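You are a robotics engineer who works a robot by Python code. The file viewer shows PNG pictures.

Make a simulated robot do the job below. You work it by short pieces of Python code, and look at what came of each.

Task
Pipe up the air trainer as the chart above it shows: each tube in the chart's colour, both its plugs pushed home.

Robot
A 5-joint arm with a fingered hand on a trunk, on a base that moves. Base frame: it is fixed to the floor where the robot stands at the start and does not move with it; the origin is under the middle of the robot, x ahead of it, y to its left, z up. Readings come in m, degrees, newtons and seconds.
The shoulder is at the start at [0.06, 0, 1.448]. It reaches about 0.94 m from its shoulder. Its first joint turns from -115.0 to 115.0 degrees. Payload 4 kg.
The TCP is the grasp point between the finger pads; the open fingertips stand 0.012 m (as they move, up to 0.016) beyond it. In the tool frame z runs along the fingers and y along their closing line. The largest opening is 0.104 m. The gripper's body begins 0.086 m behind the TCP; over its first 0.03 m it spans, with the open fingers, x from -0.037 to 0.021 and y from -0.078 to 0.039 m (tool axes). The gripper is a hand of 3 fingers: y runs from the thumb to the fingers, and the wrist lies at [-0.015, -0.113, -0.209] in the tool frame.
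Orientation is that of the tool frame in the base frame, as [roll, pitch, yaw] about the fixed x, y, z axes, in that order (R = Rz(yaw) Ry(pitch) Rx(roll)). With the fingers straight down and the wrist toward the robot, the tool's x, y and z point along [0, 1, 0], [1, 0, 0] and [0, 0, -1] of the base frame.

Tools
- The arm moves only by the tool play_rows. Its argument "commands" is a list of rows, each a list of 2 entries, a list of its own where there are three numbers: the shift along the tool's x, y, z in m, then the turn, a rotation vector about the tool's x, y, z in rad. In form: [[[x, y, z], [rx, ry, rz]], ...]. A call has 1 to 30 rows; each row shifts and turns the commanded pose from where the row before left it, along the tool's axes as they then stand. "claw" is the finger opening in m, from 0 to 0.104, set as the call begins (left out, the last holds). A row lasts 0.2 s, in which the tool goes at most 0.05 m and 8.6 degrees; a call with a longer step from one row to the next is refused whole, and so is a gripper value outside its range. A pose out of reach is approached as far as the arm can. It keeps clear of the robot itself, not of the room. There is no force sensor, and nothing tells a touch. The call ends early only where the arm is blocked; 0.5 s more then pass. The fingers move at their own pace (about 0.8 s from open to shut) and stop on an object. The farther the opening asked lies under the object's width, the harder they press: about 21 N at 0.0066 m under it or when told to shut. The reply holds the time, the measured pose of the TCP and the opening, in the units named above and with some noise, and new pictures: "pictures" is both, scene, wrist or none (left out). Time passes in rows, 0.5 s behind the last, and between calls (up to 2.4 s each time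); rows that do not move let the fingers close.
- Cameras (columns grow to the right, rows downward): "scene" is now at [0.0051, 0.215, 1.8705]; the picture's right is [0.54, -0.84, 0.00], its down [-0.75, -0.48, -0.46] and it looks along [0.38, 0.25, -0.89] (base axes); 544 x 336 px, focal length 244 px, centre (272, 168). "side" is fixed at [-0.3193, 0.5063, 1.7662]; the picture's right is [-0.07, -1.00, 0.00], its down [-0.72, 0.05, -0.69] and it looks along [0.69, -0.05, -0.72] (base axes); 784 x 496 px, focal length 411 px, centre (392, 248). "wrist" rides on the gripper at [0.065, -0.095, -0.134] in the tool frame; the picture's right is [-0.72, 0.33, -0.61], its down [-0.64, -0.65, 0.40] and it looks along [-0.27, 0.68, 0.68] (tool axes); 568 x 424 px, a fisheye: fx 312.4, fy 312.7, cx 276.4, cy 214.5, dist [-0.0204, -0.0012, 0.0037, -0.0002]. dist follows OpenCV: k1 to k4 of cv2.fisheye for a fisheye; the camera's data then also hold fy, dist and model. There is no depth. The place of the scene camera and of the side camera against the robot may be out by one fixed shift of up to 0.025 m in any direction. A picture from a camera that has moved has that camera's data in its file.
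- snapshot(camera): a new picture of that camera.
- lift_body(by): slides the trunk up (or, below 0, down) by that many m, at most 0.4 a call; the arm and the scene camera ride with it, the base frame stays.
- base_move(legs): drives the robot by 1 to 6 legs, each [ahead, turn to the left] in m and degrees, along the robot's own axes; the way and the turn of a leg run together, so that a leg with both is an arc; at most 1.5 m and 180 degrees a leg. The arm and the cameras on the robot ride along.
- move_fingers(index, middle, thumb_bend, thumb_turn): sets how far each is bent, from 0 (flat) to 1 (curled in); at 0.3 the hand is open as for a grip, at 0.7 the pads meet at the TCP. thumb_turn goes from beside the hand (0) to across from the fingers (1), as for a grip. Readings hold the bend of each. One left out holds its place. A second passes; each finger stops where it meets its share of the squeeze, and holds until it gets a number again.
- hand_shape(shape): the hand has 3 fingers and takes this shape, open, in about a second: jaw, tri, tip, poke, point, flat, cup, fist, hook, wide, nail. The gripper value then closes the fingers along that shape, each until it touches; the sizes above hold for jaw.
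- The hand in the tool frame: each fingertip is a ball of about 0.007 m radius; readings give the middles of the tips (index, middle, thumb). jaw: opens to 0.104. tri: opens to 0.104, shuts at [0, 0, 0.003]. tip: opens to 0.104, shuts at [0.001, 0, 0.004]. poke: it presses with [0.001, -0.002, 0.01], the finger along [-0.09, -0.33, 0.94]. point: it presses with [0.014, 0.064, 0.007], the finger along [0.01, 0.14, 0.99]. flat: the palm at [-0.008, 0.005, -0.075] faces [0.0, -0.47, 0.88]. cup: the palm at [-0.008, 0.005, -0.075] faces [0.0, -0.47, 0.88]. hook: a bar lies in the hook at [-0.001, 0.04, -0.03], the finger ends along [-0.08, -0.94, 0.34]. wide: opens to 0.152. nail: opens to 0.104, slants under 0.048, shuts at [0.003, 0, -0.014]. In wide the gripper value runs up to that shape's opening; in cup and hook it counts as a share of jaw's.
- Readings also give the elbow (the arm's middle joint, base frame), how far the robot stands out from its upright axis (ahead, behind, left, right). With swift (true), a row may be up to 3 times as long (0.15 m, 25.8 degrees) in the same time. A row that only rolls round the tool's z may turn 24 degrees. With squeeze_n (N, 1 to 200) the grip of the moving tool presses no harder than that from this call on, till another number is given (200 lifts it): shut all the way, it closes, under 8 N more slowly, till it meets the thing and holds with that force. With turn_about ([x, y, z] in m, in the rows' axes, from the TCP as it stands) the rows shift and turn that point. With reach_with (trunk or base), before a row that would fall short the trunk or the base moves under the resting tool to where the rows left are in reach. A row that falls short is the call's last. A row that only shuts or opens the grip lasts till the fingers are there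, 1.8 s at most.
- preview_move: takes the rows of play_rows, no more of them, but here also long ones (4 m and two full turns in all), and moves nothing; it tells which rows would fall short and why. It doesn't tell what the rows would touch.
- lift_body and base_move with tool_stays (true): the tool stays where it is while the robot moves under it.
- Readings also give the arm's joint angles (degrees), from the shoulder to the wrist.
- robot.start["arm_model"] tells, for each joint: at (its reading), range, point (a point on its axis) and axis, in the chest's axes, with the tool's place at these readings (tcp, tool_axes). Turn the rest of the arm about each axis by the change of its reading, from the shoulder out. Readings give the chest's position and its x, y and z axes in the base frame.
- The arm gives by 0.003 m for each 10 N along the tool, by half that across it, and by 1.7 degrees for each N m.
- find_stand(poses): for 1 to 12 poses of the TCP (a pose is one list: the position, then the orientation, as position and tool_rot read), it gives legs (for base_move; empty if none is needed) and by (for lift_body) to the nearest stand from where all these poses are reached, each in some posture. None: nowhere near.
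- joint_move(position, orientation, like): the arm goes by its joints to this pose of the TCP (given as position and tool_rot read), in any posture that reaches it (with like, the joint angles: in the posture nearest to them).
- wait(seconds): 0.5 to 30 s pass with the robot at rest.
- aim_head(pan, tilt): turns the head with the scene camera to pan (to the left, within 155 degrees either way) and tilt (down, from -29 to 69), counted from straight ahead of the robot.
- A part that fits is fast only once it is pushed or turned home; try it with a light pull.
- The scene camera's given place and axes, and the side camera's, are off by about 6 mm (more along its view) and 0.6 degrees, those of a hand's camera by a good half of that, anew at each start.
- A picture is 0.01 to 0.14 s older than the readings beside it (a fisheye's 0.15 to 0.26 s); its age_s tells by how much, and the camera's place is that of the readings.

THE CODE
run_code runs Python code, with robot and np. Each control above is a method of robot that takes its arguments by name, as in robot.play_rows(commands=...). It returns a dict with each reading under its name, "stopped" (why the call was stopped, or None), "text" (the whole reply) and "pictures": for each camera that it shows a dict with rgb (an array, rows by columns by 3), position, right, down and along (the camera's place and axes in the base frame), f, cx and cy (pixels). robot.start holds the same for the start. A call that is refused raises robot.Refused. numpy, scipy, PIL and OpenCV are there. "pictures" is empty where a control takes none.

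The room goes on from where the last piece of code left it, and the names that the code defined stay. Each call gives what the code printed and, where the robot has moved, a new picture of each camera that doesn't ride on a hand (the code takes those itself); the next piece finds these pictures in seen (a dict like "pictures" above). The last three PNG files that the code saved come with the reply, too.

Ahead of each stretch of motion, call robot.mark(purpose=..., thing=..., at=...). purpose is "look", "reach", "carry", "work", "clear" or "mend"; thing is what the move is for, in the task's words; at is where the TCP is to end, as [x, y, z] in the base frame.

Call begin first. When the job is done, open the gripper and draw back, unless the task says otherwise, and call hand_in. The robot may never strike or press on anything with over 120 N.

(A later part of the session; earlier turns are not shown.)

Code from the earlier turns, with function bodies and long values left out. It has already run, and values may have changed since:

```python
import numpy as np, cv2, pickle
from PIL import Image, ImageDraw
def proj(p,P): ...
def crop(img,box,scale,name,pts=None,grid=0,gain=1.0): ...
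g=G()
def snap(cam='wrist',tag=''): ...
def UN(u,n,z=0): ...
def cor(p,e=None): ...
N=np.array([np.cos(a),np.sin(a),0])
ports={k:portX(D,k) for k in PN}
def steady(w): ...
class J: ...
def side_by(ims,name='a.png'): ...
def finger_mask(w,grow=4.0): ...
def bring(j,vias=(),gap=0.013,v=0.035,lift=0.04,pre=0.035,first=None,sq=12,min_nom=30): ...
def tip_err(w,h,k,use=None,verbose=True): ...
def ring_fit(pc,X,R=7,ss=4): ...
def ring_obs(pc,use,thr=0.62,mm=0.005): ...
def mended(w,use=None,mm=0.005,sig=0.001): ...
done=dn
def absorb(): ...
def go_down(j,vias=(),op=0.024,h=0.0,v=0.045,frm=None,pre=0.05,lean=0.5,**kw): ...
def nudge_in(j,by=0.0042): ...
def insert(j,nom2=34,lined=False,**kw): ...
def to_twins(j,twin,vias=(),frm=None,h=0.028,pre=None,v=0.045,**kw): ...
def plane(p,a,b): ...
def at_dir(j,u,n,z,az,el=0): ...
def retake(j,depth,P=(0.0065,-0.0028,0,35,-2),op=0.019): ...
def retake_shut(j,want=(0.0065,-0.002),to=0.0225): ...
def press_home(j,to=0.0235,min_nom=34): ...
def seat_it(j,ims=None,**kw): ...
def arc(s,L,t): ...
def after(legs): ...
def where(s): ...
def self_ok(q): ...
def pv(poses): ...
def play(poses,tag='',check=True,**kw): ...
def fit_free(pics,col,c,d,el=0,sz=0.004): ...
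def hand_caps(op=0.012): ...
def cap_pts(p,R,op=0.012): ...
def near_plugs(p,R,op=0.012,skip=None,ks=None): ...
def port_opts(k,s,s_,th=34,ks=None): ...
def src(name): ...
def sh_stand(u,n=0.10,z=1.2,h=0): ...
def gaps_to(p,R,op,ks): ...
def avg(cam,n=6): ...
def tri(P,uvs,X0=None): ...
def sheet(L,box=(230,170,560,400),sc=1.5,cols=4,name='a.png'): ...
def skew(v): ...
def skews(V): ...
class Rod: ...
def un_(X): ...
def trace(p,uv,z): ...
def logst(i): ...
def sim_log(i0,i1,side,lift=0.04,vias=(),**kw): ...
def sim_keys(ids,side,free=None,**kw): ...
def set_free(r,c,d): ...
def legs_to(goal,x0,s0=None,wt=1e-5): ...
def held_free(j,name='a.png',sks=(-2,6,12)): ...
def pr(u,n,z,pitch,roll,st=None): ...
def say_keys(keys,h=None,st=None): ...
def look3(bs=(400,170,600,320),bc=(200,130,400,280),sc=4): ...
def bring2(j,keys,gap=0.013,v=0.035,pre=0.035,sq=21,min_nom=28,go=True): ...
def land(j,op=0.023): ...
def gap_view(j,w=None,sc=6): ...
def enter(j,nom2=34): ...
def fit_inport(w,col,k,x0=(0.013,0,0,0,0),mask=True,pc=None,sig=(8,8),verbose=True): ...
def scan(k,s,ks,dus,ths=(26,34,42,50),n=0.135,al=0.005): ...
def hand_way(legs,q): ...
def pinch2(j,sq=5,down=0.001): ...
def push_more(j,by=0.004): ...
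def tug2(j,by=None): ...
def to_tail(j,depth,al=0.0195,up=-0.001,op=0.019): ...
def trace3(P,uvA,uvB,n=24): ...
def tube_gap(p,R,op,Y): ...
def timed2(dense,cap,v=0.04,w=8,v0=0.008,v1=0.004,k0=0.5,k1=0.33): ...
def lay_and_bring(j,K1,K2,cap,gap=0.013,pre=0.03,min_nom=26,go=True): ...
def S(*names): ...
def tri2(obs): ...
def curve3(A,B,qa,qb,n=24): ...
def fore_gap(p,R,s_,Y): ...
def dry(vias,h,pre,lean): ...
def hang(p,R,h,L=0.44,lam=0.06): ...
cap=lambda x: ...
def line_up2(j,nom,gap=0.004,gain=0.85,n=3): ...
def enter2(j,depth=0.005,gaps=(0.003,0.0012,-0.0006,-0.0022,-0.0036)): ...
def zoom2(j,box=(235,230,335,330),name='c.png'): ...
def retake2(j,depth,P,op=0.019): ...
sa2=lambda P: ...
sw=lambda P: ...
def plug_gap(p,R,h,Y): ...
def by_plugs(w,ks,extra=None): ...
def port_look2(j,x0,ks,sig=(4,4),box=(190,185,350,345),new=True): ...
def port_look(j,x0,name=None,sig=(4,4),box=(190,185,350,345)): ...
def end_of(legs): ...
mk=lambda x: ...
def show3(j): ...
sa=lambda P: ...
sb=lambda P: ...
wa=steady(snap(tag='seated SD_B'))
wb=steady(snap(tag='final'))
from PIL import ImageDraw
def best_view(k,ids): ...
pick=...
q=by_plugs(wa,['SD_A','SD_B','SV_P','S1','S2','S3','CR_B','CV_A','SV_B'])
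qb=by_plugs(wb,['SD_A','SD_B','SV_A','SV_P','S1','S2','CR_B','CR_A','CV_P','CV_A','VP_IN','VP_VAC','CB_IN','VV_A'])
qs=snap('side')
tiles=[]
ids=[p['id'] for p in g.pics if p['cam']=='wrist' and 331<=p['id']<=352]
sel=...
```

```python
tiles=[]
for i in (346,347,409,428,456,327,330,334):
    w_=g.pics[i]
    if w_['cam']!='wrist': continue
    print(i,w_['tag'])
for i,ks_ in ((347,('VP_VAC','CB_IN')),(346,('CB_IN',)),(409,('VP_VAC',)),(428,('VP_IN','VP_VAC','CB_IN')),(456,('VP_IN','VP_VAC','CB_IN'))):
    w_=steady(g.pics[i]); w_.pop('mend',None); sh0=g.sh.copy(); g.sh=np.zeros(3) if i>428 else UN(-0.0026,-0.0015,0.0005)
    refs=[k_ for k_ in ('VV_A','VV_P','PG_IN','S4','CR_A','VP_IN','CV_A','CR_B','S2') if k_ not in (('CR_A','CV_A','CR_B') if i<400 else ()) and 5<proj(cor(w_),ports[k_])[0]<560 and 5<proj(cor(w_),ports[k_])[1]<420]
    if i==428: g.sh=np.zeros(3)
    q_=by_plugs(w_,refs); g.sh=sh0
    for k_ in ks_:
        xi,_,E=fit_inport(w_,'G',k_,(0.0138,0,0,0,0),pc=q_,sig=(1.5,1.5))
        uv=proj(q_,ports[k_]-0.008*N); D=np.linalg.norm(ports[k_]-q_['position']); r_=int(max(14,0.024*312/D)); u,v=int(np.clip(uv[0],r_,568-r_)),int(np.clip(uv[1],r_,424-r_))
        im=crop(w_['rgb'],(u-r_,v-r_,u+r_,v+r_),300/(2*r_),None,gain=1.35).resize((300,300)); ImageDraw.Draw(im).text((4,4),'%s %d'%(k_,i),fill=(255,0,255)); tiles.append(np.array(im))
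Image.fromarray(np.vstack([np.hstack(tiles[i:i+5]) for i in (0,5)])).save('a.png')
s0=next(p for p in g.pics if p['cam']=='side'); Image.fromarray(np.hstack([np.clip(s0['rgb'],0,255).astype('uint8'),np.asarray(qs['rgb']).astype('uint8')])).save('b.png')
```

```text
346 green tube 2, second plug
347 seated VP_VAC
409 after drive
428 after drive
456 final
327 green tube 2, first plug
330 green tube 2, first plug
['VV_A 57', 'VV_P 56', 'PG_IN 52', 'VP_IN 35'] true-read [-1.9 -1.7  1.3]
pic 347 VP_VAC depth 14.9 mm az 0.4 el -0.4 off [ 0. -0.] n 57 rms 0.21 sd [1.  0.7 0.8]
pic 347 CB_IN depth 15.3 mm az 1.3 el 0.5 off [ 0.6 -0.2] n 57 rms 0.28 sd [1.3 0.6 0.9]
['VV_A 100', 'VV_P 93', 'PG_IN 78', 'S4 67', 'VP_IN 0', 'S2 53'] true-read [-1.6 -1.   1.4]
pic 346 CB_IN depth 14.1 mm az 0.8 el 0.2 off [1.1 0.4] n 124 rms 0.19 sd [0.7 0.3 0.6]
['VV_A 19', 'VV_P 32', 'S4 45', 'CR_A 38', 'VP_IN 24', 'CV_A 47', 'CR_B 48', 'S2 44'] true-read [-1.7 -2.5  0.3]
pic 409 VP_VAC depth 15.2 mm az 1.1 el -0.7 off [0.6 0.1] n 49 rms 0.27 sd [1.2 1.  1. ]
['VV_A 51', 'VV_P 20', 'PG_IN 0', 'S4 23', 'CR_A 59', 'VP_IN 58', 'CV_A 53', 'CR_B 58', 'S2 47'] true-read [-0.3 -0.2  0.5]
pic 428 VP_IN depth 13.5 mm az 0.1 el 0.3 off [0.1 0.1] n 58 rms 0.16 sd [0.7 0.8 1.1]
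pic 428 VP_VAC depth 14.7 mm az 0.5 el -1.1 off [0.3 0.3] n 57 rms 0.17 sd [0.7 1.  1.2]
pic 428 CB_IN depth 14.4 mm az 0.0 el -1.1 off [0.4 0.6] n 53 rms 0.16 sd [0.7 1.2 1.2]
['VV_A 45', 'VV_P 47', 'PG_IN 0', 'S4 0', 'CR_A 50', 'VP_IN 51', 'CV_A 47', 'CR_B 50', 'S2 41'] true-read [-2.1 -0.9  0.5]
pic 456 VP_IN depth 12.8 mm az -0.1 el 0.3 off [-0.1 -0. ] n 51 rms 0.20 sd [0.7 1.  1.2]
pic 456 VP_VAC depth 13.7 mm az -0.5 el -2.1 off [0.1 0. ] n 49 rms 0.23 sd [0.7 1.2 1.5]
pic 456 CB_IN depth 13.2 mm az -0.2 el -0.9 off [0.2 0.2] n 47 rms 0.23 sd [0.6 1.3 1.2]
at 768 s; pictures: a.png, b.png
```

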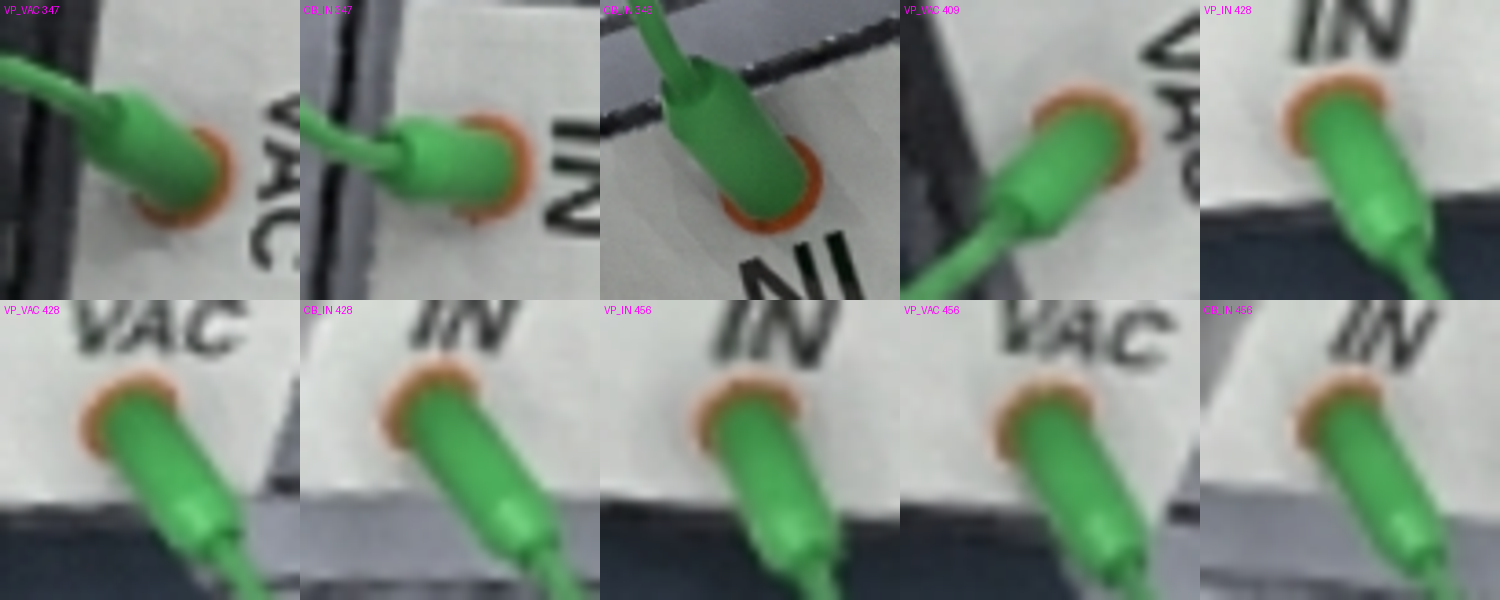

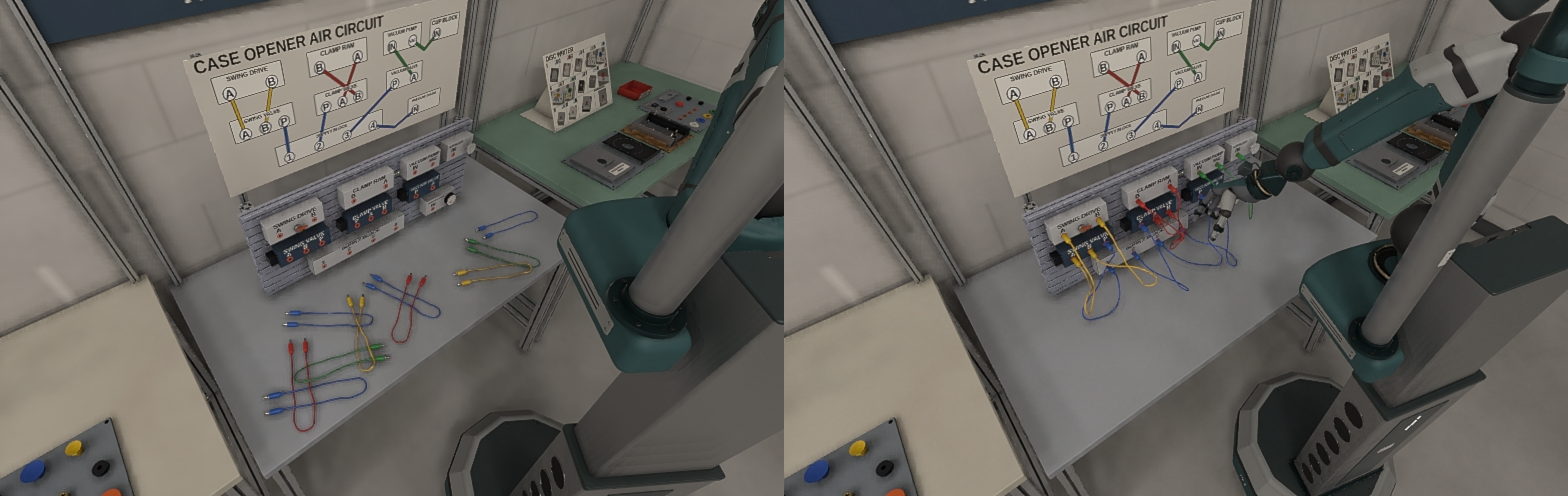

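Request:
hand_in()

```text
Handed in.
```

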